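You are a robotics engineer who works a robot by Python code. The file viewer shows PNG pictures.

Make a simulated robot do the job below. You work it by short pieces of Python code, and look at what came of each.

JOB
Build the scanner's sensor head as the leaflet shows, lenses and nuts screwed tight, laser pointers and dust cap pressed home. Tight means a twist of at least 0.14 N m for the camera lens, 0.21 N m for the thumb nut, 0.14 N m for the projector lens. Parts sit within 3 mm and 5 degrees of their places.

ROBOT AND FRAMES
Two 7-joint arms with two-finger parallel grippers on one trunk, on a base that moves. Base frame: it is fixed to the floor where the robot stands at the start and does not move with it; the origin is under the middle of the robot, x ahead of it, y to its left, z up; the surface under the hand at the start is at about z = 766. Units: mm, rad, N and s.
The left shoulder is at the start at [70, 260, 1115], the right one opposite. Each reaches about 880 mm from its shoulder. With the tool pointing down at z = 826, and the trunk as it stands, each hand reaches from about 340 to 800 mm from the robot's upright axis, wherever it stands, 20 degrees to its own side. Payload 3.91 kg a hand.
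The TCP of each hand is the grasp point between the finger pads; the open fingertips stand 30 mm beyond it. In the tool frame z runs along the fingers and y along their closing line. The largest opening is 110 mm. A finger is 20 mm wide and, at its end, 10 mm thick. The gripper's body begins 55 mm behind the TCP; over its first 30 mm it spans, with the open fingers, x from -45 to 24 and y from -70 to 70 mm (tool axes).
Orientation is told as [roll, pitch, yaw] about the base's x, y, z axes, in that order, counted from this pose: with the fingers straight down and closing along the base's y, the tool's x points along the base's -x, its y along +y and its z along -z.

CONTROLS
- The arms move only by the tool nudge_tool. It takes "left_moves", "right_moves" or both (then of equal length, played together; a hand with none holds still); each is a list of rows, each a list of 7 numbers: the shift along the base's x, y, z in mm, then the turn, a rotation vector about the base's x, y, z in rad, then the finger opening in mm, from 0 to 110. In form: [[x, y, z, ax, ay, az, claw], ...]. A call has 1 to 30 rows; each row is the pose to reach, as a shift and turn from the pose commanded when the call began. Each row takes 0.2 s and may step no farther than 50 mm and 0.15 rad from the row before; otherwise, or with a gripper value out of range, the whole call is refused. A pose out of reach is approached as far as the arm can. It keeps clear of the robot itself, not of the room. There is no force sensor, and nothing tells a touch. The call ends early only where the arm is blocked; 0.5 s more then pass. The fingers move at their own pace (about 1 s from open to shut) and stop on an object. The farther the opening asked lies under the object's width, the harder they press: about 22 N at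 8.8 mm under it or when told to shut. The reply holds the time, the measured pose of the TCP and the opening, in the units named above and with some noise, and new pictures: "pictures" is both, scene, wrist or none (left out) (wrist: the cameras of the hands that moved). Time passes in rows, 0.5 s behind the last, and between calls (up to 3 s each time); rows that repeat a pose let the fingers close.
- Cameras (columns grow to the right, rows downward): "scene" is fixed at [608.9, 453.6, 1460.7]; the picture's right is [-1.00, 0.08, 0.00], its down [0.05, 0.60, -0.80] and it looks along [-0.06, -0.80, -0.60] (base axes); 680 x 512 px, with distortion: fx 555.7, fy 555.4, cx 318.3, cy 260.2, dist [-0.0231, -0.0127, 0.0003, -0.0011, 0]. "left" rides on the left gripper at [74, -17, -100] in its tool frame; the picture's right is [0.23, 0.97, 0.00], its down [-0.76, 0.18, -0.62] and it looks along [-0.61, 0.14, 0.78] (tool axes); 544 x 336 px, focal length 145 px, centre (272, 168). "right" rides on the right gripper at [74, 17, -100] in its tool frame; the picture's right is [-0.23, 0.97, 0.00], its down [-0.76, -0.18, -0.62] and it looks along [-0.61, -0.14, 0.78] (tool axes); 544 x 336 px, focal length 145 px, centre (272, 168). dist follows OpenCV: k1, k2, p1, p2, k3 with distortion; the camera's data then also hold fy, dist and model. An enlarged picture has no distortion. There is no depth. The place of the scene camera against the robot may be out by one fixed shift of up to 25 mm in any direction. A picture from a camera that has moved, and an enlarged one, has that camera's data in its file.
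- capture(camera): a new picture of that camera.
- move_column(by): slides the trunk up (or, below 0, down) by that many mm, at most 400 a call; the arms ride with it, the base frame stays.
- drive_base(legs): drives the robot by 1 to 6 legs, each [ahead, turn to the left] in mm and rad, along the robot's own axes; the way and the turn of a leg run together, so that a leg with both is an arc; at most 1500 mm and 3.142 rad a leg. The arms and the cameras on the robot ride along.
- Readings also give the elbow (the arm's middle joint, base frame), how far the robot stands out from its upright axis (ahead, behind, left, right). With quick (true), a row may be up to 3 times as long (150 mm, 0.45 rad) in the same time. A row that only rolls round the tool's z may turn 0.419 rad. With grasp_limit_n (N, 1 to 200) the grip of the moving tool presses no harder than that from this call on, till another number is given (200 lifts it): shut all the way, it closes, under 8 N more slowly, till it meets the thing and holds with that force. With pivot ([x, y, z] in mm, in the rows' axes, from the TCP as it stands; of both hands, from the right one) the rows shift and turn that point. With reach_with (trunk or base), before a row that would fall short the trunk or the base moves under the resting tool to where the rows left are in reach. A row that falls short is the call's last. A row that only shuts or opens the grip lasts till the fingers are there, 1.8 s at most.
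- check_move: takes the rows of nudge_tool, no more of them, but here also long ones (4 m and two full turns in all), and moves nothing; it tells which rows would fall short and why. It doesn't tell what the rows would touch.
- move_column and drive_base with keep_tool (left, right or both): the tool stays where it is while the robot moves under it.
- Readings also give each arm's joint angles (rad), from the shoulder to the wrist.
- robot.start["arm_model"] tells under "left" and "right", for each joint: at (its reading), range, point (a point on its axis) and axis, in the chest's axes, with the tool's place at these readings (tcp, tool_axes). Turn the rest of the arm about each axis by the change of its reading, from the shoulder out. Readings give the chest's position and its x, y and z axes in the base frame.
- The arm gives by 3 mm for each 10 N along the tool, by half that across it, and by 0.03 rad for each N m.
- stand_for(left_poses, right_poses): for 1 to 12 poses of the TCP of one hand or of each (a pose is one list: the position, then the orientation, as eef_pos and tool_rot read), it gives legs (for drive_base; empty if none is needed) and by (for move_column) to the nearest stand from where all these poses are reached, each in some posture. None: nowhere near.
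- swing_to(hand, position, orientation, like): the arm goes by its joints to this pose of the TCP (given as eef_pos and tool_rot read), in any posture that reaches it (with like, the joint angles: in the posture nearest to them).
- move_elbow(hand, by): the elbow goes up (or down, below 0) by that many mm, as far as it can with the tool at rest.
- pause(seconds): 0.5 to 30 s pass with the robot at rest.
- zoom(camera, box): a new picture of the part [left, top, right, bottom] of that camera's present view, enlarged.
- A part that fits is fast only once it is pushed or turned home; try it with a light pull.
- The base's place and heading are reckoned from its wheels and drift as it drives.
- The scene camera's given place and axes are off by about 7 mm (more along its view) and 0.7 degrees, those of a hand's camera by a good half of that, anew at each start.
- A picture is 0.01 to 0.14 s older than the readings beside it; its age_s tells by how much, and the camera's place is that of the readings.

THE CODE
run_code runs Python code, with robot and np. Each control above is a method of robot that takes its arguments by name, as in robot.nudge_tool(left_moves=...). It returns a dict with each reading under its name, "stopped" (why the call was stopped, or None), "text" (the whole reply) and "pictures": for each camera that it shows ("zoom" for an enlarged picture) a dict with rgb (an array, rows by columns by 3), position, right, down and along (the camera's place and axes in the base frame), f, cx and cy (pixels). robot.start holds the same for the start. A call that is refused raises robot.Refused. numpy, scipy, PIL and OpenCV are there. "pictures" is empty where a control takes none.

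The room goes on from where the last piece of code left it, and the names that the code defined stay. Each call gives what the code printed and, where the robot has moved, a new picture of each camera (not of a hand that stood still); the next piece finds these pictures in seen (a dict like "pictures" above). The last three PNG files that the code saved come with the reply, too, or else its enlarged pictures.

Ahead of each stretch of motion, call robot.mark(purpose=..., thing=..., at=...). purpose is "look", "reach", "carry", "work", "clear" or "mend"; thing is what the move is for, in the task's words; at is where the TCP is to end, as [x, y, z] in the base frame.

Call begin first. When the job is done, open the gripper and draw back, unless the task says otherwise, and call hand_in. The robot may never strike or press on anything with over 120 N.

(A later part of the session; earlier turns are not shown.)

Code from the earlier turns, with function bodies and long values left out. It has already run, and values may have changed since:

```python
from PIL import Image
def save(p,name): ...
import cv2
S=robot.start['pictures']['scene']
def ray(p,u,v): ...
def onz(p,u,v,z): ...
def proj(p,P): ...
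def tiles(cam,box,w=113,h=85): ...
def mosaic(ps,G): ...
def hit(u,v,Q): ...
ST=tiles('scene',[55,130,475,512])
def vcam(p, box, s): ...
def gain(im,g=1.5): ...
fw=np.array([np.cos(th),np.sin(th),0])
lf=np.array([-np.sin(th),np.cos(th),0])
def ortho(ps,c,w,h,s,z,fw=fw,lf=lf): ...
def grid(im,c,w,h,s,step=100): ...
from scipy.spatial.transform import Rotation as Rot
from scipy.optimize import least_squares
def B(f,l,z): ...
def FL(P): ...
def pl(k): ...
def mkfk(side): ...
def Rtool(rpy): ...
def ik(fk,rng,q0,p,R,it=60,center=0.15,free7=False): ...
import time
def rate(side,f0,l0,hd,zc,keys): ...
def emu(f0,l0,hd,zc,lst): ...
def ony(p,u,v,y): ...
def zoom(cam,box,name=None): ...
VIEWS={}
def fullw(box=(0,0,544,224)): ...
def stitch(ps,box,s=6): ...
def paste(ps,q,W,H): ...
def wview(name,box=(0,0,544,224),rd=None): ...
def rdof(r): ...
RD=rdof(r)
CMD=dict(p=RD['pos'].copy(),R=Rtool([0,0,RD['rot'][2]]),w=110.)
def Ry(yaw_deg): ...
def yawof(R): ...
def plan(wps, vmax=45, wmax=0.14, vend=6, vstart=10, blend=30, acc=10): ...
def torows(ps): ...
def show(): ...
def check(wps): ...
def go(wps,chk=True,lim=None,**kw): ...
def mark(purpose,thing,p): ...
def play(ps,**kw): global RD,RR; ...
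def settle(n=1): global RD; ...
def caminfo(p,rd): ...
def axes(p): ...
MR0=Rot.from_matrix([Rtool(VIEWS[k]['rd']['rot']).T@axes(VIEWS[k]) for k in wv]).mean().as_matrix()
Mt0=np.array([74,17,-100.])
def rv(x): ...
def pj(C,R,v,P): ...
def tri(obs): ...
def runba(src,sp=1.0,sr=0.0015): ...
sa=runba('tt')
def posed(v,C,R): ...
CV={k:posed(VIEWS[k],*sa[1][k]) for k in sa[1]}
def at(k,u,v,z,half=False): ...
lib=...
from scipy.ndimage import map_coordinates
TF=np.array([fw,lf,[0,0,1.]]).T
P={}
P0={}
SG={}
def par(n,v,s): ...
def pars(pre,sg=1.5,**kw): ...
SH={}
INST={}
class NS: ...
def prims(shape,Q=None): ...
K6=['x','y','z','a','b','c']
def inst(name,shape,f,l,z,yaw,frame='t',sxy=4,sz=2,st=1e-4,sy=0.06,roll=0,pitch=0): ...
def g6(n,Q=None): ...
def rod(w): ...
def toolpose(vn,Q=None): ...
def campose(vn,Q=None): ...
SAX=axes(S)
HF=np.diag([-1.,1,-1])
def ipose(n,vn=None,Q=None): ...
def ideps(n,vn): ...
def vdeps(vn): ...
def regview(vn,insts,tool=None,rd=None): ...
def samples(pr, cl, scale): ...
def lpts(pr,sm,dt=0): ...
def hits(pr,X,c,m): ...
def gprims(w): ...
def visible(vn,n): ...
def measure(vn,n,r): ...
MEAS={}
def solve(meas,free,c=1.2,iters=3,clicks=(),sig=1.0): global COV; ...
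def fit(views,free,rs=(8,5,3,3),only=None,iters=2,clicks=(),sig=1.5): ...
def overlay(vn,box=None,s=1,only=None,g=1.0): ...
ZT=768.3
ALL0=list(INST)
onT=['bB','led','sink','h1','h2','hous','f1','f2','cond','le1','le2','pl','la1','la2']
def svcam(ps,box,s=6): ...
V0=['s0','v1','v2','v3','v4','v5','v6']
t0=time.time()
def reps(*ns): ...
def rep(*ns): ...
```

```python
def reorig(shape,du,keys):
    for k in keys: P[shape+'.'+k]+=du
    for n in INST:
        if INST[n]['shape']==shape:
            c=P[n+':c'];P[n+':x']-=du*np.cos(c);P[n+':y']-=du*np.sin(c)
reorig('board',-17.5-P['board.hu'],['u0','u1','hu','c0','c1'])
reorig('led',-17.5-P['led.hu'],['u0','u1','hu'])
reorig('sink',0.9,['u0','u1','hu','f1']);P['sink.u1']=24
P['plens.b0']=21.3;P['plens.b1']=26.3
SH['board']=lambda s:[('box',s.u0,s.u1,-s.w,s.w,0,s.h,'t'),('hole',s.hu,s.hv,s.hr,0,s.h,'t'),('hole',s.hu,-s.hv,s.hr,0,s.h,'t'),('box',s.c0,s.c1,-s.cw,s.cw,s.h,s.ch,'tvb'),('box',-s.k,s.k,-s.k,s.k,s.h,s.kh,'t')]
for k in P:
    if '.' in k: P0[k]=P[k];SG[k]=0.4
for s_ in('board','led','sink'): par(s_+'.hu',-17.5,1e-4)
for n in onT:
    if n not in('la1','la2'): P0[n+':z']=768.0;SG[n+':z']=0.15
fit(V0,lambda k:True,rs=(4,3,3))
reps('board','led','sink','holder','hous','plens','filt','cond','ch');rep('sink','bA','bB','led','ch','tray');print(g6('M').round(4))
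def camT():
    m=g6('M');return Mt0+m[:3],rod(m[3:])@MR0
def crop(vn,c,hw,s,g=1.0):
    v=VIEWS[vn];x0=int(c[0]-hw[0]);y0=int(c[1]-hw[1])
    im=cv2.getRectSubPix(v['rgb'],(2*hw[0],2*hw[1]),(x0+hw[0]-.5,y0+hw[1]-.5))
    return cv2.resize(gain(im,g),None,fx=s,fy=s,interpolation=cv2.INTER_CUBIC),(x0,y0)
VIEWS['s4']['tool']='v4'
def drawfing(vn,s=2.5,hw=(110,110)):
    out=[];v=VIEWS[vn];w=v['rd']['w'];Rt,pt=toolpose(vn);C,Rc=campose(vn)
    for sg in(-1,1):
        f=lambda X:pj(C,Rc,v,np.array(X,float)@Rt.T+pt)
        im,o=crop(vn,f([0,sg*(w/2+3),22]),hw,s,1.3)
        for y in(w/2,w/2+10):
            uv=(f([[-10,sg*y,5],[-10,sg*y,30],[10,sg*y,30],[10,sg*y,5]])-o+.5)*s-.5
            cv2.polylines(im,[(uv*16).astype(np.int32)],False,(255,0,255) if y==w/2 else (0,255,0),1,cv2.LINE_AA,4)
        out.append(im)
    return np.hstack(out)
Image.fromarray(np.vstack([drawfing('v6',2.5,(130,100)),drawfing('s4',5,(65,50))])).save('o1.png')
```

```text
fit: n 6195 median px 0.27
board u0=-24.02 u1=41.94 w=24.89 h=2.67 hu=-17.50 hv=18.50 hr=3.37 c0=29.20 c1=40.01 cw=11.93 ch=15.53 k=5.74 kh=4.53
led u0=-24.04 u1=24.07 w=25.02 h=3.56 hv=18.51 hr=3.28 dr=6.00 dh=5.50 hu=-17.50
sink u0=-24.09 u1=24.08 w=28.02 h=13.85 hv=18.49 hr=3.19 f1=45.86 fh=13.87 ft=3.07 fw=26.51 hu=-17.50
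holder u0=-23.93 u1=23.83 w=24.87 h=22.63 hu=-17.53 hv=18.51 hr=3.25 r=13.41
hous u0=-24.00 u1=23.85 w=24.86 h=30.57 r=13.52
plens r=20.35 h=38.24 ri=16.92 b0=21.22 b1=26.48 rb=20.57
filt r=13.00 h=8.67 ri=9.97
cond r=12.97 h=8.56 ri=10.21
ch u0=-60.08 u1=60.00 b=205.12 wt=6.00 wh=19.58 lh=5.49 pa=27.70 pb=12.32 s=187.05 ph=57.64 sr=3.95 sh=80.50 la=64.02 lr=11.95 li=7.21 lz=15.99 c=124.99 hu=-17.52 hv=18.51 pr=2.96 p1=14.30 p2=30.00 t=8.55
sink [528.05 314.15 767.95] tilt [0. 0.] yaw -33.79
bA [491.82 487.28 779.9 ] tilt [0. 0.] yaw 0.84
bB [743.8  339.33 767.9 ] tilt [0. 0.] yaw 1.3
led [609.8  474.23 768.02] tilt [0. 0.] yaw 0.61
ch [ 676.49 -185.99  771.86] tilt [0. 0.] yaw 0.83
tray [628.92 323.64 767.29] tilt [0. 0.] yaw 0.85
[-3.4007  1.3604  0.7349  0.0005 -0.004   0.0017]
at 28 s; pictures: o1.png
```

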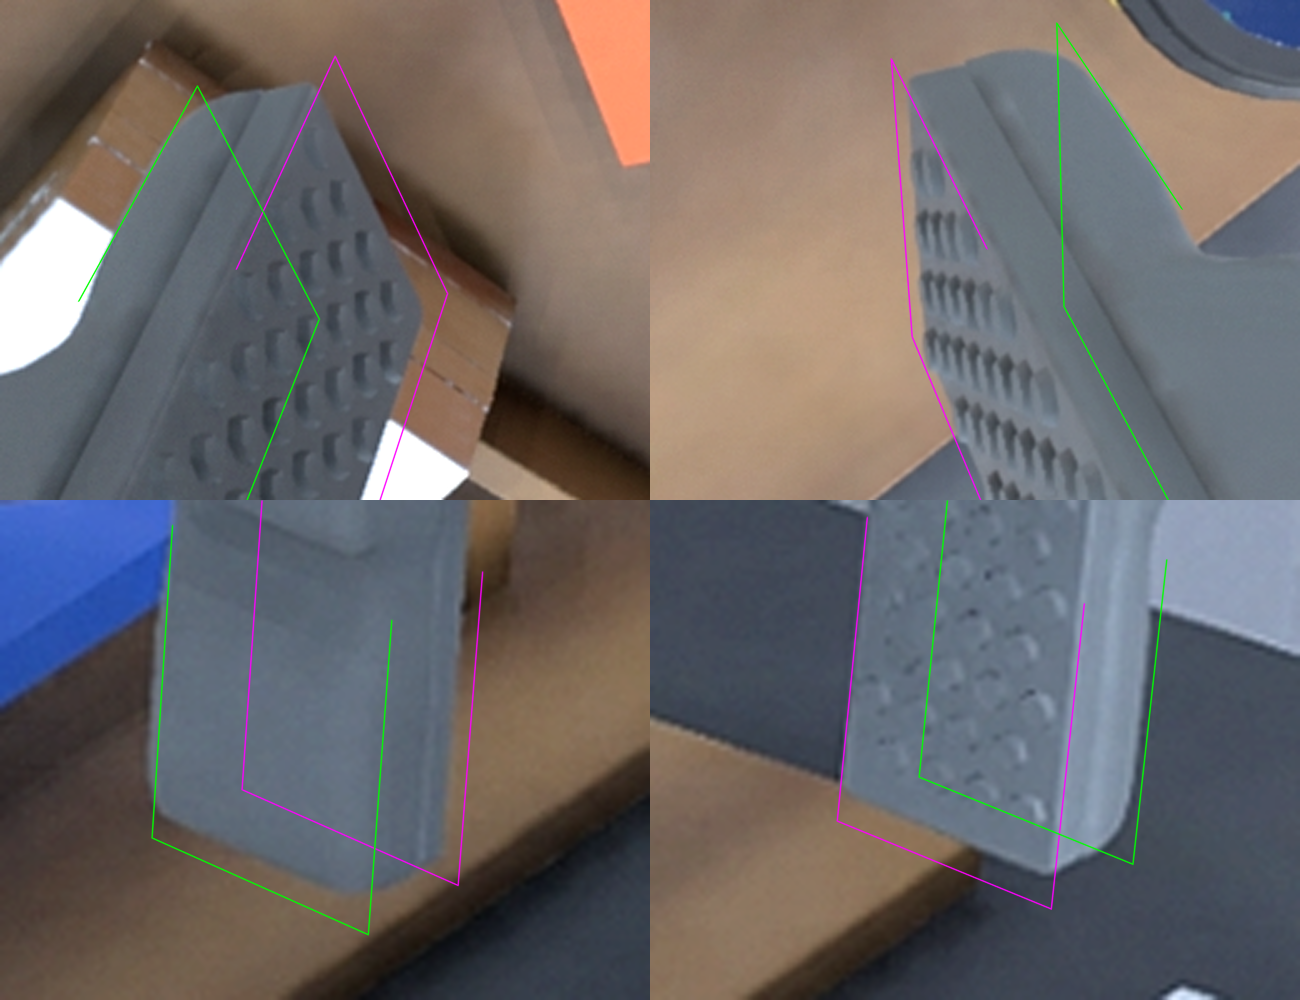

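```python
def fcrop(vn,sg,s=3,hw=(105,85)):
    v=VIEWS[vn];w=v['rd']['w'];Rt,pt=toolpose(vn);C,Rc=campose(vn)
    return crop(vn,pj(C,Rc,v,np.array([0,sg*(w/2+1),25.])@Rt.T+pt),hw,s,1.4)
cs={(vn,sg):fcrop(vn,sg) for vn in('v1','v5') for sg in(-1,1)}
Image.fromarray(np.vstack([np.hstack([cs[vn,sg][0] for sg in(-1,1)]) for vn in('v1','v5')])).save('o1.png')
```

```text
at 28 s; pictures: o1.png
```

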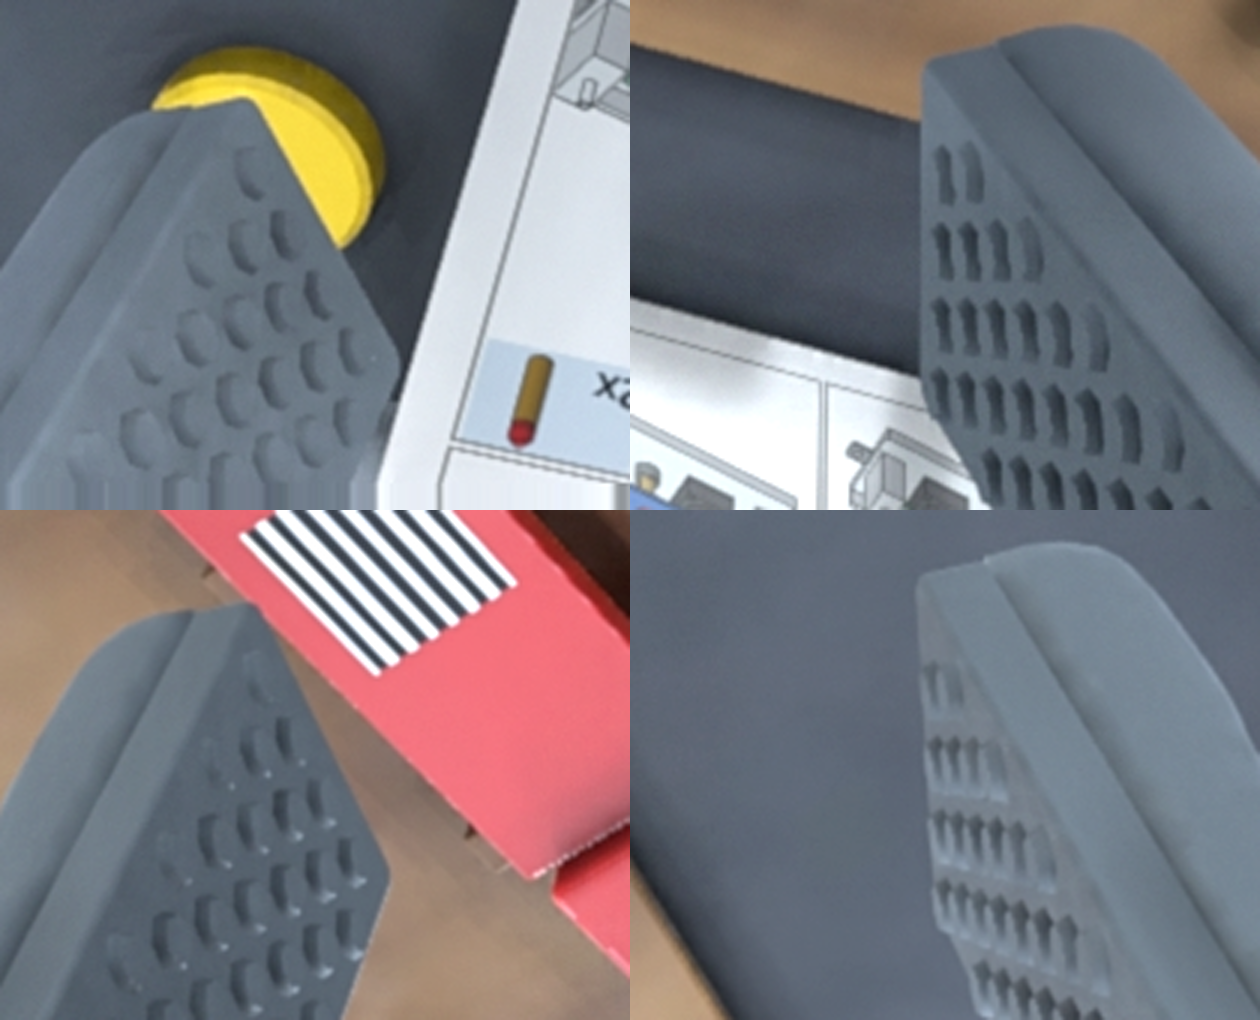

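```python
cl={('v1',-1):[(256,96),(405,370)],('v1',1):[(923-630,66),(924-630,402)],('v5',-1):[(256,600-510),(393,880-510)],('v5',1):[(917-630,576-510),(934-630,928-510)]}
Ct,Rct=camT()
def resf(x):
    xa,xb,y0,g,z=x;r=[]
    for (vn,sg),pts in cl.items():
        w=VIEWS[vn]['rd']['w']
        for xx,pt in zip((xa,xb),pts):
            r.append(pj(Ct,Rct,VIEWS[vn],[xx,y0+sg*(w/2+g),z])-((np.array(pt)+.5)/3-.5+cs[vn,sg][1]))
    return np.ravel(r)
s=least_squares(resf,[10,-10,0,0,27]);print(s.x.round(2),s.fun.round(1))
s=least_squares(lambda x:resf([x[0],x[1],x[2],0.5,x[3]]),[10,-10,0,27]);print(s.x.round(2),s.fun.round(1))
# scene view check: pad lower edge of the far finger
Rt,pt=toolpose('v4');C,Rc=campose('s4');v=VIEWS['s4'];w=v['rd']['w']
o=crop('s4',pj(C,Rc,v,np.array([0,w/2+3,22])@Rt.T+pt),(65,50),5)[1]
for u in[(840-650,786-500),(1052-650,874-500)]:
    uv=(np.array(u)+.5)/5-.5+o;d=Rt.T@ray(posed(v,C,Rc),*uv);c=Rt.T@(C-pt);print((c+d*(w/2+.5-c[1])/d[1]).round(2))
```

```text
[  9.76 -10.09  -0.25   0.59  27.16] [-1.5 -0.   0.4  0.7  0.  -0.8 -0.9  1.9  0.2  0.2  1.3  1.1 -0.1  1.3  0.7 -4.2]
[ 9.86 -9.95 -0.22 26.94] [-1.5 -0.   0.4  0.7  0.1 -0.8 -0.8  1.9  0.2  0.2  1.4  1.1 -0.2  1.3  0.6 -4.2]
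[10.37 45.95 27.44]
[-9.43 45.95 27.54]
at 28 s; pictures: none, as the robot has not moved
```

```python
lib2=r'''
TIP=27.2
def gprims(w):
    o=[('box',-24,24,-70,70,-130,-57,''),('box',-46,-24,-25,25,-110,-59,''),('cyl',0,0,42,-200,-100,'')]
    for s in(-1,1):
        a=sorted([s*w/2,s*(w/2+10)]);b=sorted([s*w/2,s*(w/2+16)])
        o+=[('box',-10.2,10.2,a[0],a[1],-5,TIP,''),('box',-12,12,b[0],b[1],-58,3,'')]
    return o
CUR=list(ALL0) if 'CUR' not in globals() else CUR
NV=[10] if 'NV' not in globals() else NV
def sview(name,Pw,tool,n=1):
    u=proj(S,Pw);ps=[]
    offs=[(0,0)] if n==1 else [(-50,-36),(50,-36),(-50,36),(50,36)]
    for a,b in offs:
        x=np.clip(u[0]+a-56,0,680-113);y=np.clip(u[1]+b-42,0,512-85);ps.append(zoom('scene',[x,y,x+113,y+85]))
    k=1 if n==1 else 1.85
    q=ps[0] if n==1 else svcam(ps,[u[0]-56*k,u[1]-42*k,u[0]+56*k,u[1]+42*k]);q['cam']='s';VIEWS[name]=q;regview(name,CUR,tool=tool);return q
def look(box=(130,20,430,195),scene=True,dz=-25):
    NV[0]+=1;vn='v%d'%NV[0];wview(vn,box,RD);regview(vn,CUR);VIEWS[vn]['cmd']=dict(CMD)
    vs=[vn]
    if scene: sview('s%d'%NV[0],RD['pos']+[0,0,dz],vn);vs.append('s%d'%NV[0])
    for k in list(VIEWS):
        if k[1:].isdigit() and 10<int(k[1:])<NV[0]-14: VIEWS[k].pop('im',None)
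    return vs
def refit(vs,names=(),rs=(7,4,3,3),shapes=(),only=None):
    vn=vs[0]
    fit(vs[:1],lambda k:k.startswith('T'+vn+':'),rs=(7,4),only=[n for n in (only or VIEWS[vn]['insts']) if n not in names and INST[n]['frame']!='h'])
    fit(vs,lambda k:k.startswith('T'+vn+':') or k.split(':')[0] in names or ('.' in k and k.split('.')[0] in shapes),rs=rs,only=only)
    Rt,pt=toolpose(vn);c=VIEWS[vn]['cmd']
    print(vn,'true TCP',FL(pt).round(2),'true-cmd',FL(pt-c['p']).round(2),'rot mrad',(FL(Rot.from_matrix(Rt@c['R'].T).as_rotvec())*1e3).round(1),'T',g6('T'+vn)[:3].round(2))
    for n in names:
        rep(n)
        print('   res',[ (v_,len(MEAS[v_,n]['r']),round(float(np.median(np.abs(MEAS[v_,n]['r']))),2)) for v_ in vs if (v_,n) in MEAS],'sd',[round(float(COV.get(n+':'+k,0))*(1 if k in 'xyz' else 57.3),2) for k in K6])
def setpose(n,R,t,vn=None,frame=None,shape=None,sxy=1,sz=1,st=.02,sy=.02):
    fr=frame or INST[n]['frame'];shape=shape or INST[n]['shape']
    if fr=='t': Rp,tp=TF,np.zeros(3)
    elif fr=='h': Rt,tp=toolpose(vn);Rp=Rt@HF
    else: Rp,tp=ipose(fr,vn)
    Rl=Rp.T@R;tl=Rp.T@(t-tp);z=Rl[:,2];ax=np.cross([0,0,1],z);s_=np.linalg.norm(ax);ab=ax*(np.arctan2(s_,z[2])/s_ if s_>1e-9 else 1)
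    Rz=rod(ab).T@Rl
    inst(n,shape,*tl,np.rad2deg(np.arctan2(Rz[1,0],Rz[0,0])),frame=fr,sxy=sxy,sz=sz,st=st,sy=sy,roll=ab[0],pitch=ab[1])
ROUND={'filt','cond','nut','lens','plens','laser','cap'}
def loosen(n,sxy=2,sz=.2,st=1e-4,sy=.03):
    setpose(n,*ipose(n,'v%d'%NV[0]),vn='v%d'%NV[0],sxy=sxy,sz=sz,st=st,sy=1e-4 if INST[n]['shape'] in ROUND else sy)
def tohand(n,vn,sxy=.7,sz=.5,st=.015):
    R,t=ipose(n,vn);setpose(n,R,t,vn,frame='h',sxy=sxy,sz=sz,st=st,sy=1e-4 if INST[n]['shape'] in ROUND else .015)
def inch(n,vn):
    R,t=ipose(n,vn);Rc,tc=ipose('ch');Rl=Rc.T@R
    return Rc.T@(t-tc),np.rad2deg([-Rl[1,2],Rl[0,2],np.arctan2(Rl[1,0],Rl[0,0])])
def CH(u,v,z): R,t=ipose('ch');return t+R@np.array([u,v,z],float)
def CHR(yaw=0): return ipose('ch')[0]@rod([0,0,np.deg2rad(yaw)])
def tcpfor(n,Rp,tp):
    d=g6(n);Rl=rod([d[3],d[4],0])@rod([0,0,d[5]]);Rh=Rp@Rl.T
    return tp-Rh@d[:3],Rh@HF
def rel(vn,p,R):
    # commanded pose that brings the true tool pose to (p,R), from the offset measured in view vn
    Rt,pt=toolpose(vn);c=VIEWS[vn]['cmd'];return p-(pt-c['p']),R@Rt.T@c['R']
def grasp_pose(n,u,ztip,dyaw,v=0):
    R,t=ipose(n);p=t+R@np.array([u,v,0.]);p[2]=t[2]+ztip+TIP
    return p,Ry(np.rad2deg(P[n+':c'])+dyaw)
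UP=np.array([0,0,1.])
def grip(w,lim=None,n=1):
    play([(CMD['p'].copy(),CMD['R'].copy(),float(w))]*n,**({'grasp_limit_n':lim} if lim else {}))
def pic(vs,n,hw=(330,230),s=0.9,name='o1.png',only=None,g=1.25,off=(0,0,5),ss=1.0):
    out=[]
    for vn in vs:
        v=VIEWS[vn];R,t=ipose(n,vn) if isinstance(n,str) else (np.eye(3),n);c=pj(*campose(vn),v,t+R@np.array(off,float))
        k=s if v['cam']=='w' else 2*s*ss;h=np.array(hw)*s/k
        im=overlay(vn,[c[0]-h[0],c[1]-h[1],c[0]+h[0],c[1]+h[1]],k,only=only,g=g)
        o=np.zeros((int(2*hw[1]*s),int(2*hw[0]*s),3),np.uint8);a=im[:o.shape[0],:o.shape[1]];o[:a.shape[0],:a.shape[1]]=a;out.append(o)
    Image.fromarray(np.hstack(out)).save(name)
'''
open('lib2.py','w').write(lib2);exec(lib2)
VIEWS['v6']['cmd']=dict(CMD)
p,R=rel('v6',*grasp_pose('sink',-2,4.5,180))
mark('reach','heat sink',p)
go([(p+UP*35,R,72),(p,R,70)],vmax=25)
grip(30)
vs=look();loosen('sink');refit(vs,['sink']);pic(vs,'sink')
```

```text
t 30.2 TCP fl [526.8 314.2 798.8] err [-0.  -2.  -0.3] yaw 146.16 roterr [0.001 0.001 0.   ] w 69.9 q [ 1.37  0.4  -2.07  2.08 -1.14 -0.44  1.16]
t 31.0 TCP fl [526.8 314.1 798.7] err [ 0.1 -2.1 -0.4] yaw 146.16 roterr [0.001 0.001 0.   ] w 55.6 q [ 1.37  0.4  -2.07  2.08 -1.14 -0.44  1.16]
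fit: n 140 median px 0.63
fit: n 392 median px 0.29
v11 true TCP [527.01 314.64 799.02] true-cmd [ 0.22 -1.62 -0.05] rot mrad [0.4 0.3 0.5] T [ 0.14 -0.24  0.11]
sink [528.2  314.29 767.95] tilt [0. 0.] yaw -33.73
   res [('v11', 108, 0.21), ('s11', 67, 0.16)] sd [0.04, 0.05, 0.06, 0.0, 0.0, 0.06]
at 31 s; pictures: scene, right, o1.png
```

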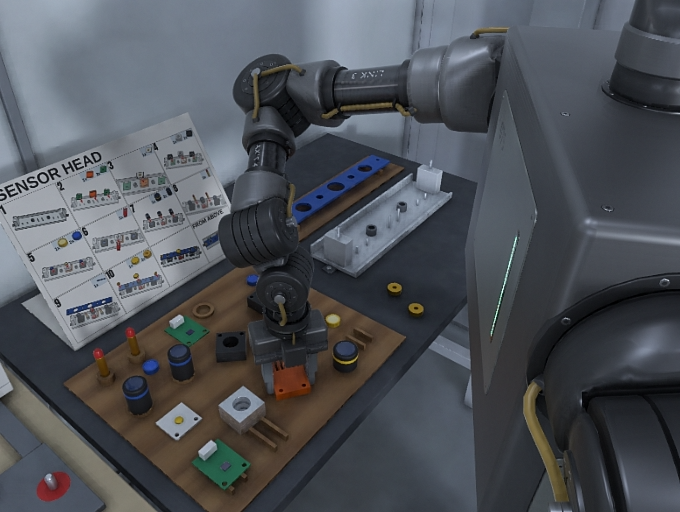

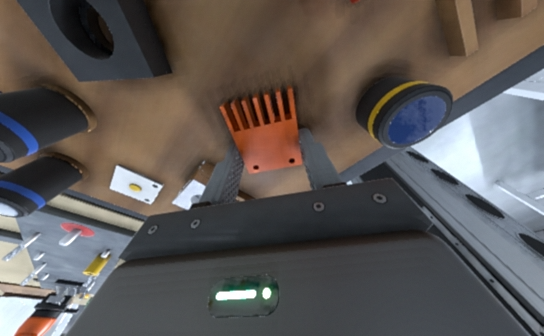

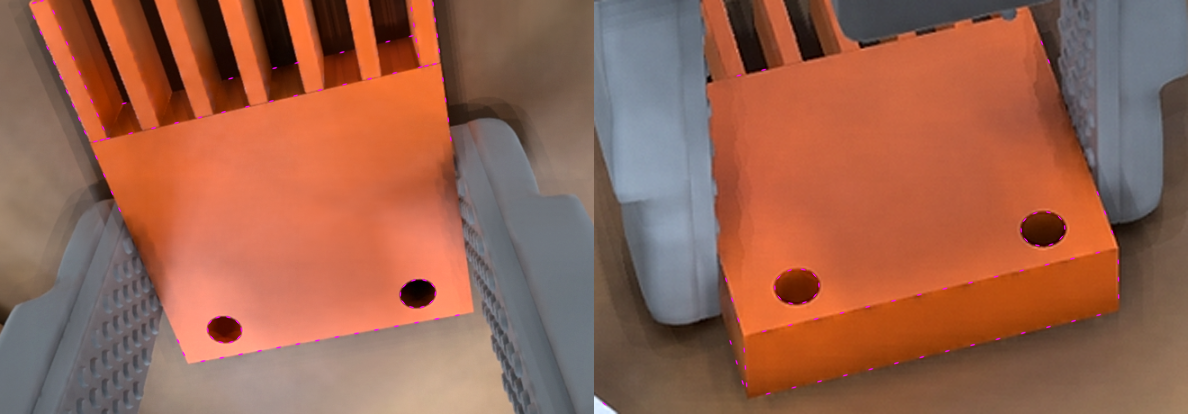

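```python
tohand('sink',vs[0]);rep('sink')
p,R=rel(vs[0],*tcpfor('sink',CHR(),CH(0,0,35)))
mark('carry','heat sink',p-UP*35)
go([(CMD['p']+UP*70,CMD['R'],30),(B(615,60,903),Ry(165),30),(B(660,-110,900),R,30),(p+UP*30,R,30),(p,R,30)],blend=40)
vs=look(box=(100,10,460,195));refit(vs,['sink']);print(inch('sink',vs[0]));pic(vs,'sink',hw=(380,260),s=.8,off=(-5,0,-5))
```

```text
sink [ -1.28  -0.29 -31.07] tilt [0.15 0.19] yaw -179.91
t 35.5 TCP fl [ 675.1 -185.6  838. ] err [ 0.  -0.9  0. ] yaw 180.54 roterr [-0.001  0.001 -0.003] w 55.6 q [ 1.6   1.68 -2.15  1.6  -1.01 -0.01 -1.16]
fit: n 221 median px 1.41
fit: n 653 median px 0.3
v12 true TCP [ 676.24 -186.08  838.53] true-cmd [ 1.14 -1.32  0.54] rot mrad [-0.9  0.8 -4.5] T [ 0.93 -0.79  0.43]
sink [ -1.42  -0.24 -30.96] tilt [0.31 0.02] yaw -179.92
   res [('v12', 113, 0.8), ('s12', 61, 0.31)] sd [0.07, 0.06, 0.08, 0.2, 0.15, 0.07]
(array([ 1.04933335,  0.2041698 , 35.70505816]), array([-0.21426085,  0.19623865, -0.29254393]))
at 35 s; pictures: scene, right, o1.png
```

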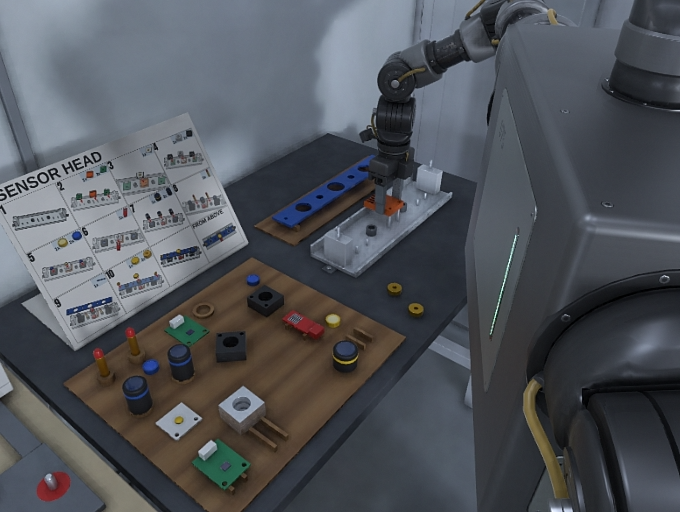

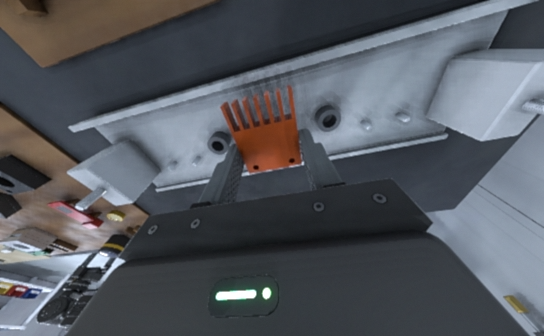

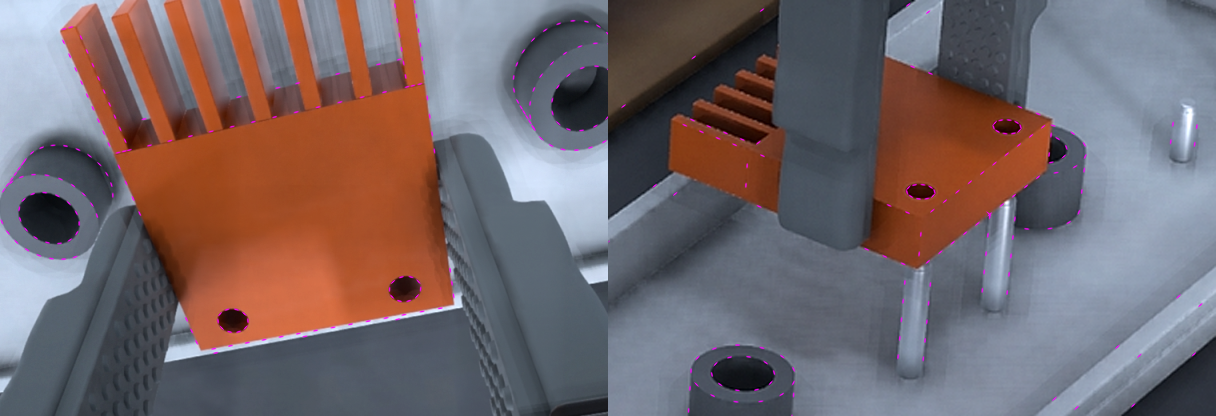

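```python
NF=[0]
def fork(n,keep=()):
    NF[0]+=1;m='%s#%d'%(n,NF[0]);INST[m]=dict(INST[n])
    for k in K6: P[m+':'+k]=P[n+':'+k];P0[m+':'+k]=P0[n+':'+k];SG[m+':'+k]=SG[n+':'+k]
    for vn,v in VIEWS.items():
        if vn not in keep and n in v.get('insts',()): v['insts']=[m if x==n else x for x in v['insts']]
    return m
m=fork('sink',keep=('v12','s12','v11','s11'));inst(m,'sink',528.05,314.15,767.95,-33.79,sz=.15)
m=fork('sink',keep=('v12','s12'));inst(m,'sink',528.2,314.29,767.95,-33.73,sz=.15)
VA=V0+['v11','s11','v12','s12']
fit(VA,lambda k:True,rs=(4,3,2.5))
print(g6('M').round(4),g6('S').round(4));reps('ch','sink');rep('ch','sink')
for k in VA:
    if k[0]=='v': print(k,g6('T'+k)[:3].round(2),(g6('T'+k)[3:]*1e3).round(1))
for k in('v4','v12','s12','s0'): print(k,[(n,len(MEAS[k,n]['r']),round(float(np.median(np.abs(MEAS[k,n]['r']))),2)) for n in('ch','sink','plate','ptray','tray') if (k,n) in MEAS])
print(inch('sink','v12'))
pic(['v12'],'sink',hw=(800,330),s=.85,off=(10,-30,-25))
```

```text
fit: n 7291 median px 0.26
[-3.3332  1.4506  0.7125  0.0006 -0.004   0.0027] [-7.5786  2.13    6.9667 -0.0014  0.0011 -0.0031]
ch u0=-60.11 u1=60.01 b=205.18 wt=5.98 wh=19.58 lh=5.53 pa=27.69 pb=12.38 s=187.18 ph=57.53 sr=3.94 sh=80.50 la=64.05 lr=11.94 li=7.25 lz=16.02 c=125.04 hu=-17.51 hv=18.51 pr=2.97 p1=14.30 p2=30.00 t=8.50
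sink u0=-24.01 u1=24.03 w=28.01 h=13.87 hv=18.49 hr=3.23 f1=45.87 fh=13.88 ft=2.96 fw=26.47 hu=-17.50
ch [ 676.08 -186.1   771.78] tilt [0. 0.] yaw 0.79
sink [ -1.47  -0.25 -31.03] tilt [ 0.25 -0.05] yaw -179.98
v1 [-0.11 -0.03 -0.76] [-0.3  0.2 -0.8]
v2 [ 0.08 -0.4  -0.26] [ 0.4 -0.1 -0.4]
v3 [-0.37  0.33  0.01] [0.3 0.5 0.5]
v4 [-0.65  0.42  0.87] [1.1 0.5 0.4]
v5 [ 0.4  -0.03 -0.35] [ 0.4 -0.1  0.4]
v6 [-0.27  0.13  0.08] [-0.7  0.   0.5]
v11 [ 0.2  -0.1   0.03] [-0.3 -0.1  0.1]
v12 [ 0.53 -0.53  0.4 ] [ 0.1 -0.1 -0.6]
v4 [('ch', 361, 0.19), ('plate', 29, 0.2), ('ptray', 16, 0.35), ('tray', 10, 0.47)]
v12 [('ch', 231, 0.2), ('sink', 114, 0.55), ('ptray', 3, 0.93)]
s12 [('ch', 198, 0.26), ('sink', 59, 0.26), ('plate', 35, 0.18), ('ptray', 8, 0.16)]
s0 [('ch', 296, 0.19), ('sink', 134, 0.15), ('plate', 151, 0.13), ('ptray', 49, 0.17), ('tray', 54, 0.24)]
(array([ 1.03406316,  0.22132258, 35.67986776]), array([-0.15855755,  0.27305727, -0.29784122]))
at 35 s; pictures: o1.png
```

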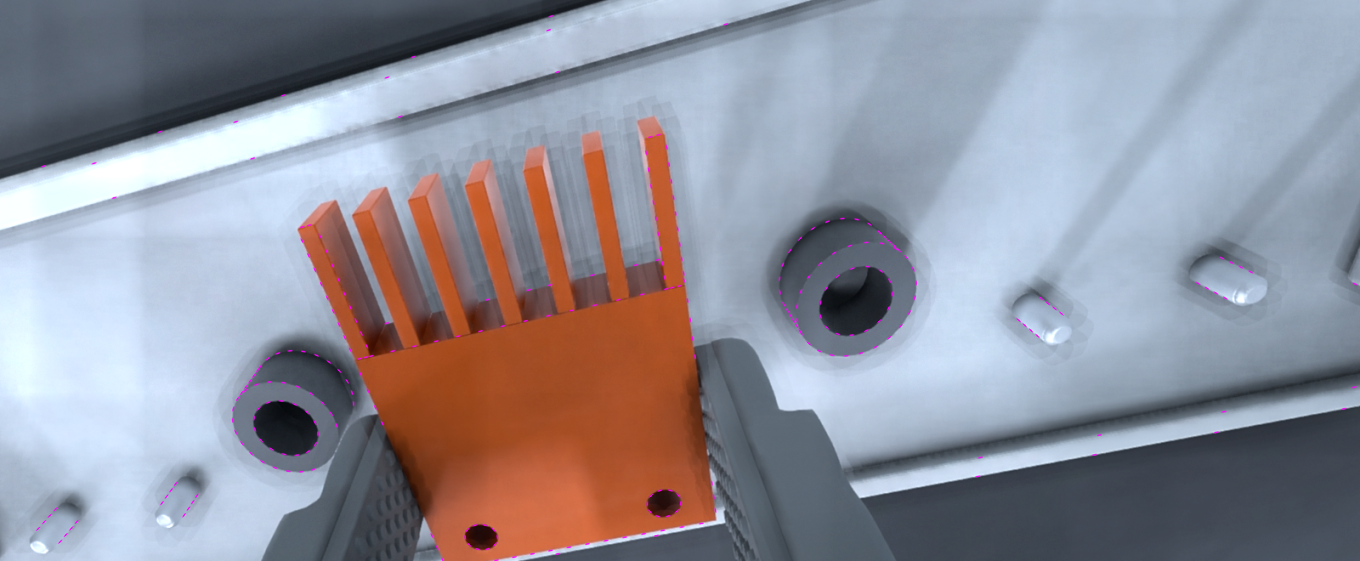

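```python
def goal(n,vn,u,v,z,yaw=0): return rel(vn,*tcpfor(n,CHR(yaw),CH(u,v,z)))
def lin(tg,w=None,step=3,hold=0):
    # slow straight rows through the targets [(p,R),...]
    ps=[];p0,R0_=CMD['p'],CMD['R'];w=CMD['w'] if w is None else w
    for T_ in tg:
        p,R=T_[:2];st=T_[2] if len(T_)>2 else step
        rv_=Rot.from_matrix(R@R0_.T).as_rotvec();n=max(1,int(np.ceil(np.linalg.norm(p-p0)/st)),int(np.ceil(np.linalg.norm(rv_)/.12)))
        ps+=[(p0+(p-p0)*k/n,rod(rv_*k/n)@R0_,w) for k in range(1,n+1)];p0,R0_=p,R
    play(ps+[ps[-1]]*hold)
vn=vs[0]
lin([goal('sink',vn,0,0,34),goal('sink',vn,0,0,32.5),goal('sink',vn,0,0,26)],step=1.7)
vs=look(box=(170,60,400,190));refit(vs,['sink']);print(inch('sink',vs[0]));pic(vs,'sink',hw=(380,260),s=.8,off=(-5,0,-5))
```

```text
t 37.1 TCP fl [ 674.3 -186.4  828.8] err [ 0.4 -1.3  0.5] yaw 180.94 roterr [ 0.002  0.001 -0.001] w 55.6 q [ 1.58  1.66 -2.21  1.58 -0.94 -0.   -1.17]
fit: n 152 median px 0.18
fit: n 556 median px 0.19
v13 true TCP [ 674.57 -186.68  829.15] true-cmd [ 0.65 -1.59  0.85] rot mrad [ 2.   0.6 -1.2] T [-0.26 -0.21  0.67]
sink [ -1.32  -0.3  -31.25] tilt [ 0.14 -0.03] yaw -180.01
   res [('v13', 114, 0.34), ('s13', 62, 0.08)] sd [0.06, 0.06, 0.08, 0.2, 0.14, 0.07]
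(array([-0.16047313, -0.0274051 , 26.12057718]), array([ 0.27540602, -0.04053611,  0.14291795]))
at 37 s; pictures: scene, right, o1.png
```

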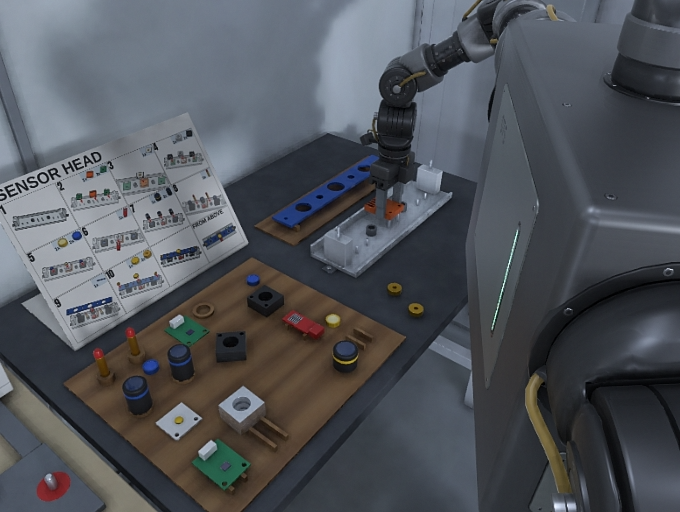

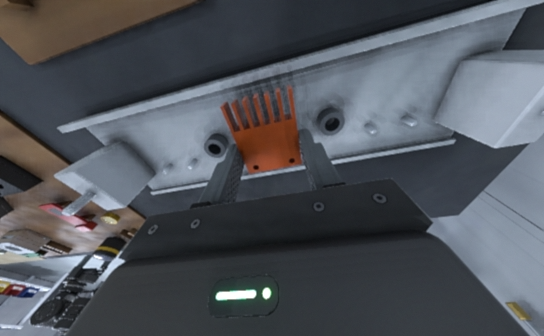

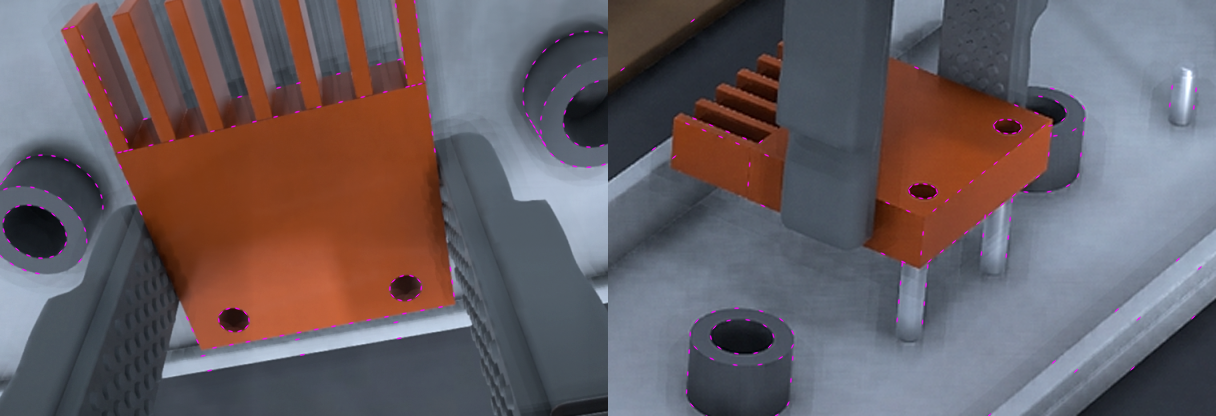

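```python
mark('work','heat sink',CMD['p']-UP*26.3)
lin([(CMD['p']-UP*22,CMD['R'],5),(CMD['p']-UP*26.4,CMD['R'],2.5)])
vs=look(box=(170,60,400,190));refit(vs,['sink']);print(inch('sink',vs[0]));pic(vs,'sink',hw=(380,260),s=.7,off=(-5,0,5))
```

```text
t 38.8 TCP fl [ 674.1 -186.2  802.7] err [ 0.2 -1.1  0.8] yaw 180.99 roterr [-0.002  0.001 -0.   ] w 55.6 q [ 1.51  1.6  -2.28  1.54 -0.8   0.03 -1.13]
fit: n 171 median px 0.23
fit: n 523 median px 0.26
v14 true TCP [ 674.54 -186.84  803.3 ] true-cmd [ 0.62 -1.75  1.41] rot mrad [-0.8  0.5 -0.8] T [ 0.38 -0.93 -0.09]
sink [ -1.42  -0.28 -31.21] tilt [0.17 0.13] yaw -180.05
   res [('v14', 105, 0.33), ('s14', 56, 0.15)] sd [0.07, 0.07, 0.09, 0.24, 0.15, 0.08]
(array([-0.08850461, -0.29732539,  0.31834588]), array([ 0.0839279 , -0.20531455,  0.1234695 ]))
at 39 s; pictures: scene, right, o1.png
```

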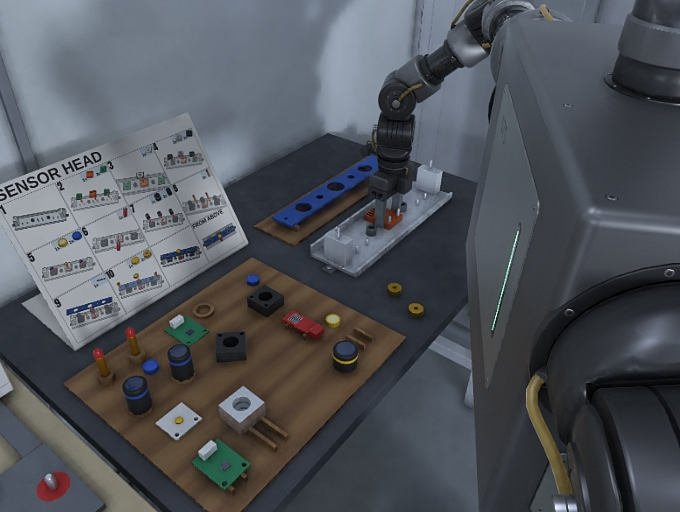

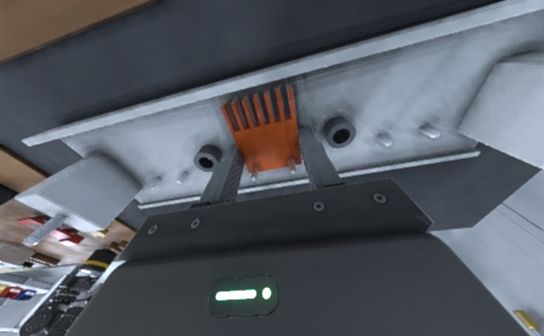

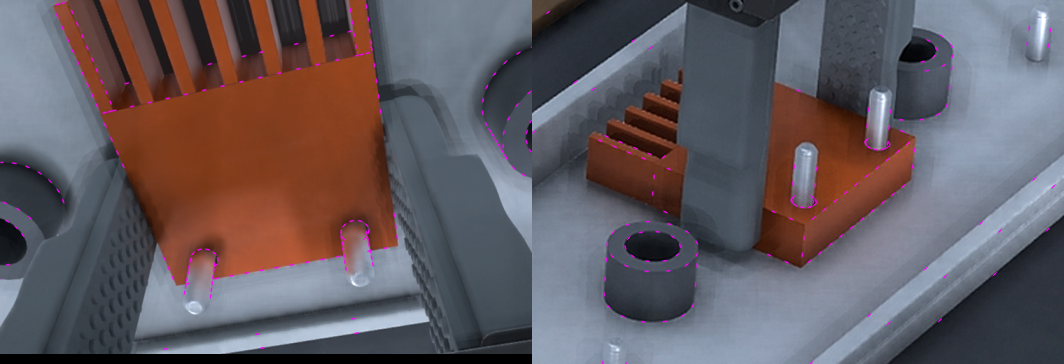

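```python
def placed(n,u,v,z,yaw=0):
    fork(n);inst(n,INST[n]['shape'],u,v,z,yaw,frame='ch',sxy=.3,sz=.3,st=.004,sy=1e-4 if INST[n]['shape'] in ROUND else .006)
OFFT=B(0.2,-1.4,0.2)
def picklook(n,w,lim=None,box=(150,40,400,190)):
    grip(w,lim);vs=look(box=box);fork(n,keep=vs);loosen(n,sz=.3,st=.004);refit(vs,[n]);fork(n,keep=());VIEWS[vs[0]]['insts']+=[];tohand(n,vs[0]);rep(n)
    m='%s#%d'%(n,NF[0]);return vs,m
mark('clear','heat sink',CMD['p']+UP*60)
grip(66);placed('sink',0,0,0)
p,R=grasp_pose('bA',34.6,6.5,180);p=p-OFFT
mark('reach','camera board',p)
go([(CMD['p']+UP*60,CMD['R'],66),(B(650,-90,900),Ry(180),62),(B(620,30,905),Ry(180),58),(B(540,400,885),R,46),(p+UP*45,R,42),(p,R,42)],blend=35)
vs,m=picklook('bA',0);pic(vs,m,hw=(380,260),s=.7,off=(10,0,5))
```

```text
t 39.6 TCP fl [ 674.  -185.6  801.8] err [ 0.1 -0.5 -0.1] yaw 180.99 roterr [-0.003  0.003 -0.   ] w 65.6 q [ 1.51  1.6  -2.28  1.54 -0.8   0.03 -1.13]
t 45.0 TCP fl [527.5 488.4 814.4] err [ 1.  -0.8  1. ] yaw 180.65 roterr [-0.003 -0.003 -0.002] w 42.0 q [ 1.42  0.   -2.    1.58 -1.14 -0.16  0.5 ]
t 45.6 TCP fl [527.6 488.5 814.3] err [ 1.2 -0.7  0.9] yaw 180.65 roterr [-0.003 -0.003 -0.002] w 23.0 q [ 1.42  0.   -2.    1.58 -1.14 -0.16  0.5 ]
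fit: n 172 median px 0.27
fit: n 361 median px 0.32
v15 true TCP [527.7  488.68 814.07] true-cmd [ 1.26 -0.53  0.67] rot mrad [-2.3 -3.3 -4.2] T [ 0.12 -0.24  0.5 ]
bA [491.91 488.   780.13] tilt [ 0.02 -0.17] yaw 1.63
   res [('v15', 59, 0.38), ('s15', 83, 0.36)] sd [0.06, 0.06, 0.08, 0.18, 0.13, 0.15]
bA [ 35.91   0.26 -33.82] tilt [-0.15 -0.01] yaw -178.91
at 46 s; pictures: scene, right, o1.png
```

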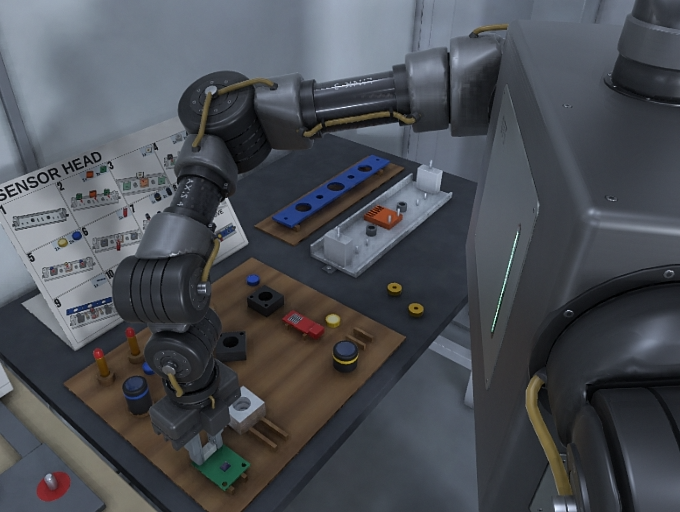

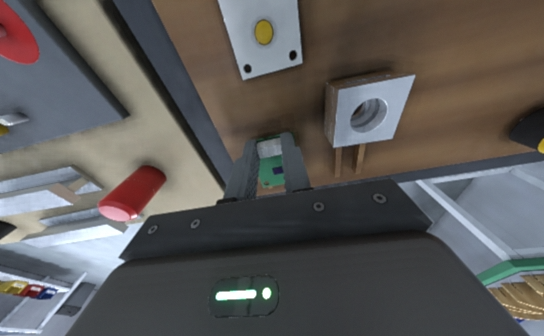

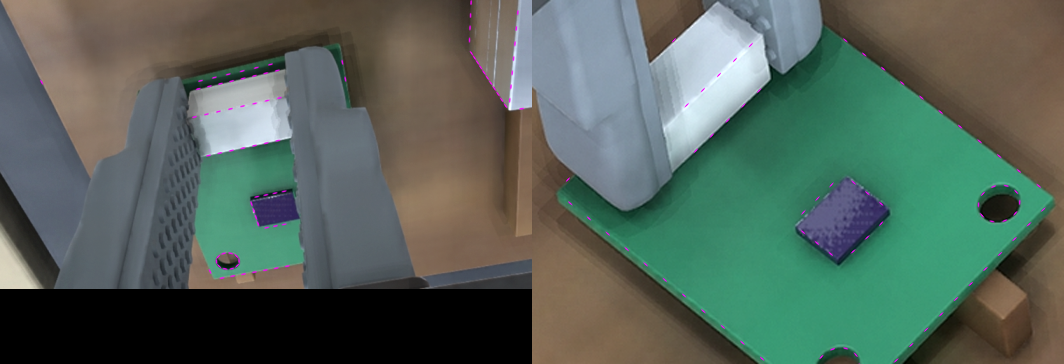

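```python
pars('board',.5,ku=4.5,k=6)
SH['board']=lambda s:[('box',s.u0,s.u1,-s.w,s.w,0,s.h,'t'),('hole',s.hu,s.hv,s.hr,0,s.h,'t'),('hole',s.hu,-s.hv,s.hr,0,s.h,'t'),('box',s.c0,s.c1,-s.cw,s.cw,s.h,s.ch,'tvb'),('box',-s.ku,s.ku,-s.k,s.k,s.h,s.kh,'t')]
fit(['s0','v1','v5','v15','s15'],lambda k:k in('board.ku','board.k','board.kh'),only=[x for x in INST if INST[x]['shape']=='board'],rs=(5,3));reps('board')
z=zoom('right',[322,58,422,120]);z['rgb']=gain(z['rgb'],1.3);save(z,'h.png')
OFFC=B(0.7,-1.4,0.6)
def carry(n,u,v,z,via,yaw=0,off=None,lift=60,drop=30,blend=35):
    p,R=tcpfor(n,CHR(yaw),CH(u,v,z));p=p-(OFFC if off is None else off);w=CMD['w']
    go([(CMD['p']+UP*lift,CMD['R'],w)]+[(B(*q[:3]),Ry(q[3]),w) for q in via]+[(p+UP*drop,R,w),(p,R,w)],blend=blend)
mark('carry','camera board',tcpfor('bA',CHR(),CH(0,-125,0))[0])
carry('bA',0,-125,19.5,[(600,200,895,180),(650,20,908,180),(700,-200,890,180)])
vs=look(box=(110,10,470,195));refit(vs,['bA']);print(inch('bA',vs[0]));pic(vs,'bA',hw=(380,260),s=.8,off=(5,0,0))
```

```text
fit: n 533 median px 0.26
board u0=-24.02 u1=41.92 w=24.89 h=2.66 hu=-17.50 hv=18.49 hr=3.37 c0=29.19 c1=39.99 cw=11.93 ch=15.53 k=5.98 kh=4.80 ku=4.83
t 51.3 TCP fl [ 712.4 -310.2  825.8] err [-0.6 -0.6  1.3] yaw 179.45 roterr [-0.     0.003 -0.004] w 23.0 q [ 1.35  1.53 -2.2   1.   -0.81  0.4  -1.41]
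fit: n 233 median px 0.54
fit: n 623 median px 0.37
v16 true TCP [ 713.46 -310.91  825.43] true-cmd [ 0.46 -1.38  0.92] rot mrad [-1.6  2.2 -3.1] T [ 0.09 -0.75 -0.34]
bA [ 36.03   0.29 -34.26] tilt [-0.3   0.12] yaw -178.92
   res [('v16', 61, 0.39), ('s16', 64, 0.43)] sd [0.1, 0.09, 0.11, 0.28, 0.16, 0.2]
(array([  -0.429773  , -124.95192595,   19.45660695]), array([ 0.05086539, -0.0088668 , -0.18484076]))
at 51 s; pictures: scene, right, h.png, o1.png
```

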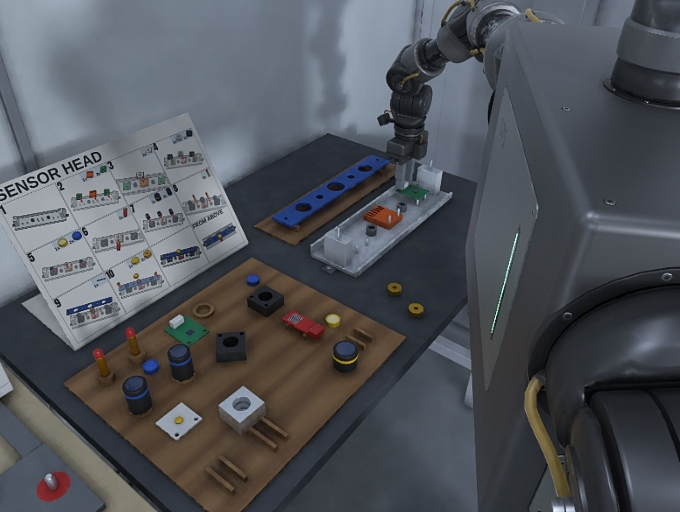

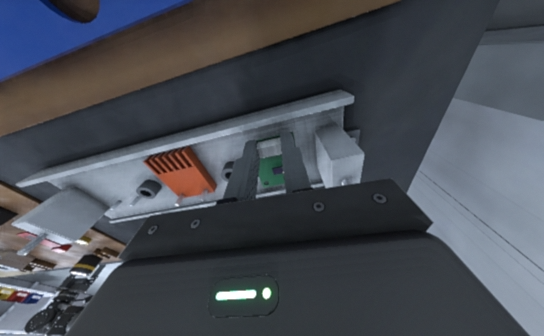

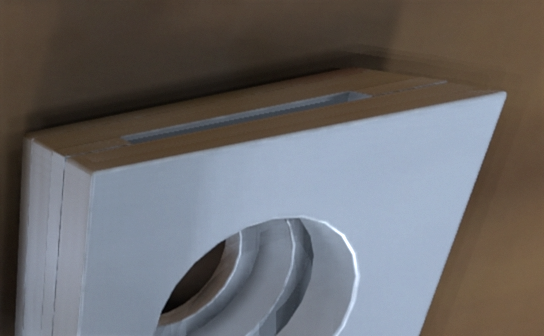

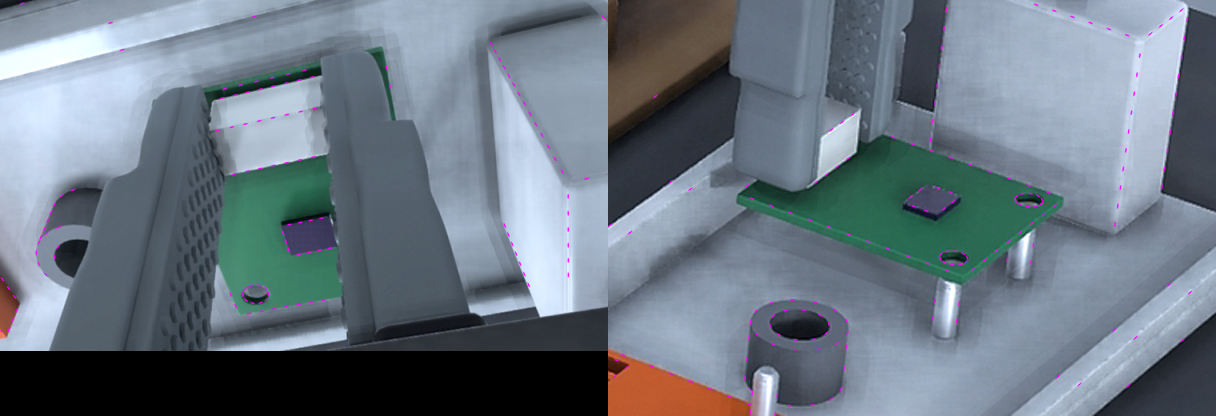

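```python
def enter(n,vn,u,v,zs,yaw=0,step=1.8,box=(150,60,420,192),show_=True,**kw):
    lin([goal(n,vn,u,v,z,yaw) for z in zs],step=step)
    vs=look(box=box);refit(vs,[n]);a=inch(n,vs[0]);print('in chassis',a[0].round(2),a[1].round(2))
    pic(vs,n,hw=(380,260),s=.7,**kw);return vs
vs=enter('bA',vs[0],0,-125,[18,16.5,11.5])
```

```text
t 52.6 TCP fl [ 713.5 -310.7  817.7] err [ 0.  -1.3  1.2] yaw 180.02 roterr [0.001 0.003 0.002] w 23.0 q [ 1.31  1.51 -2.22  0.99 -0.76  0.43 -1.39]
fit: n 141 median px 0.5
fit: n 550 median px 0.31
v17 true TCP [ 713.79 -311.21  817.44] true-cmd [ 0.35 -1.79  0.89] rot mrad [0.3 4.2 0.5] T [ 0.05 -0.7   0.09]
bA [ 35.67   0.41 -33.84] tilt [0.07 0.33] yaw -178.67
   res [('v17', 61, 0.42), ('s17', 63, 0.51)] sd [0.1, 0.09, 0.12, 0.31, 0.16, 0.2]
in chassis [   0.17 -125.59   11.97] [-0.26 -0.09  0.45]
at 53 s; pictures: scene, right, o1.png
```

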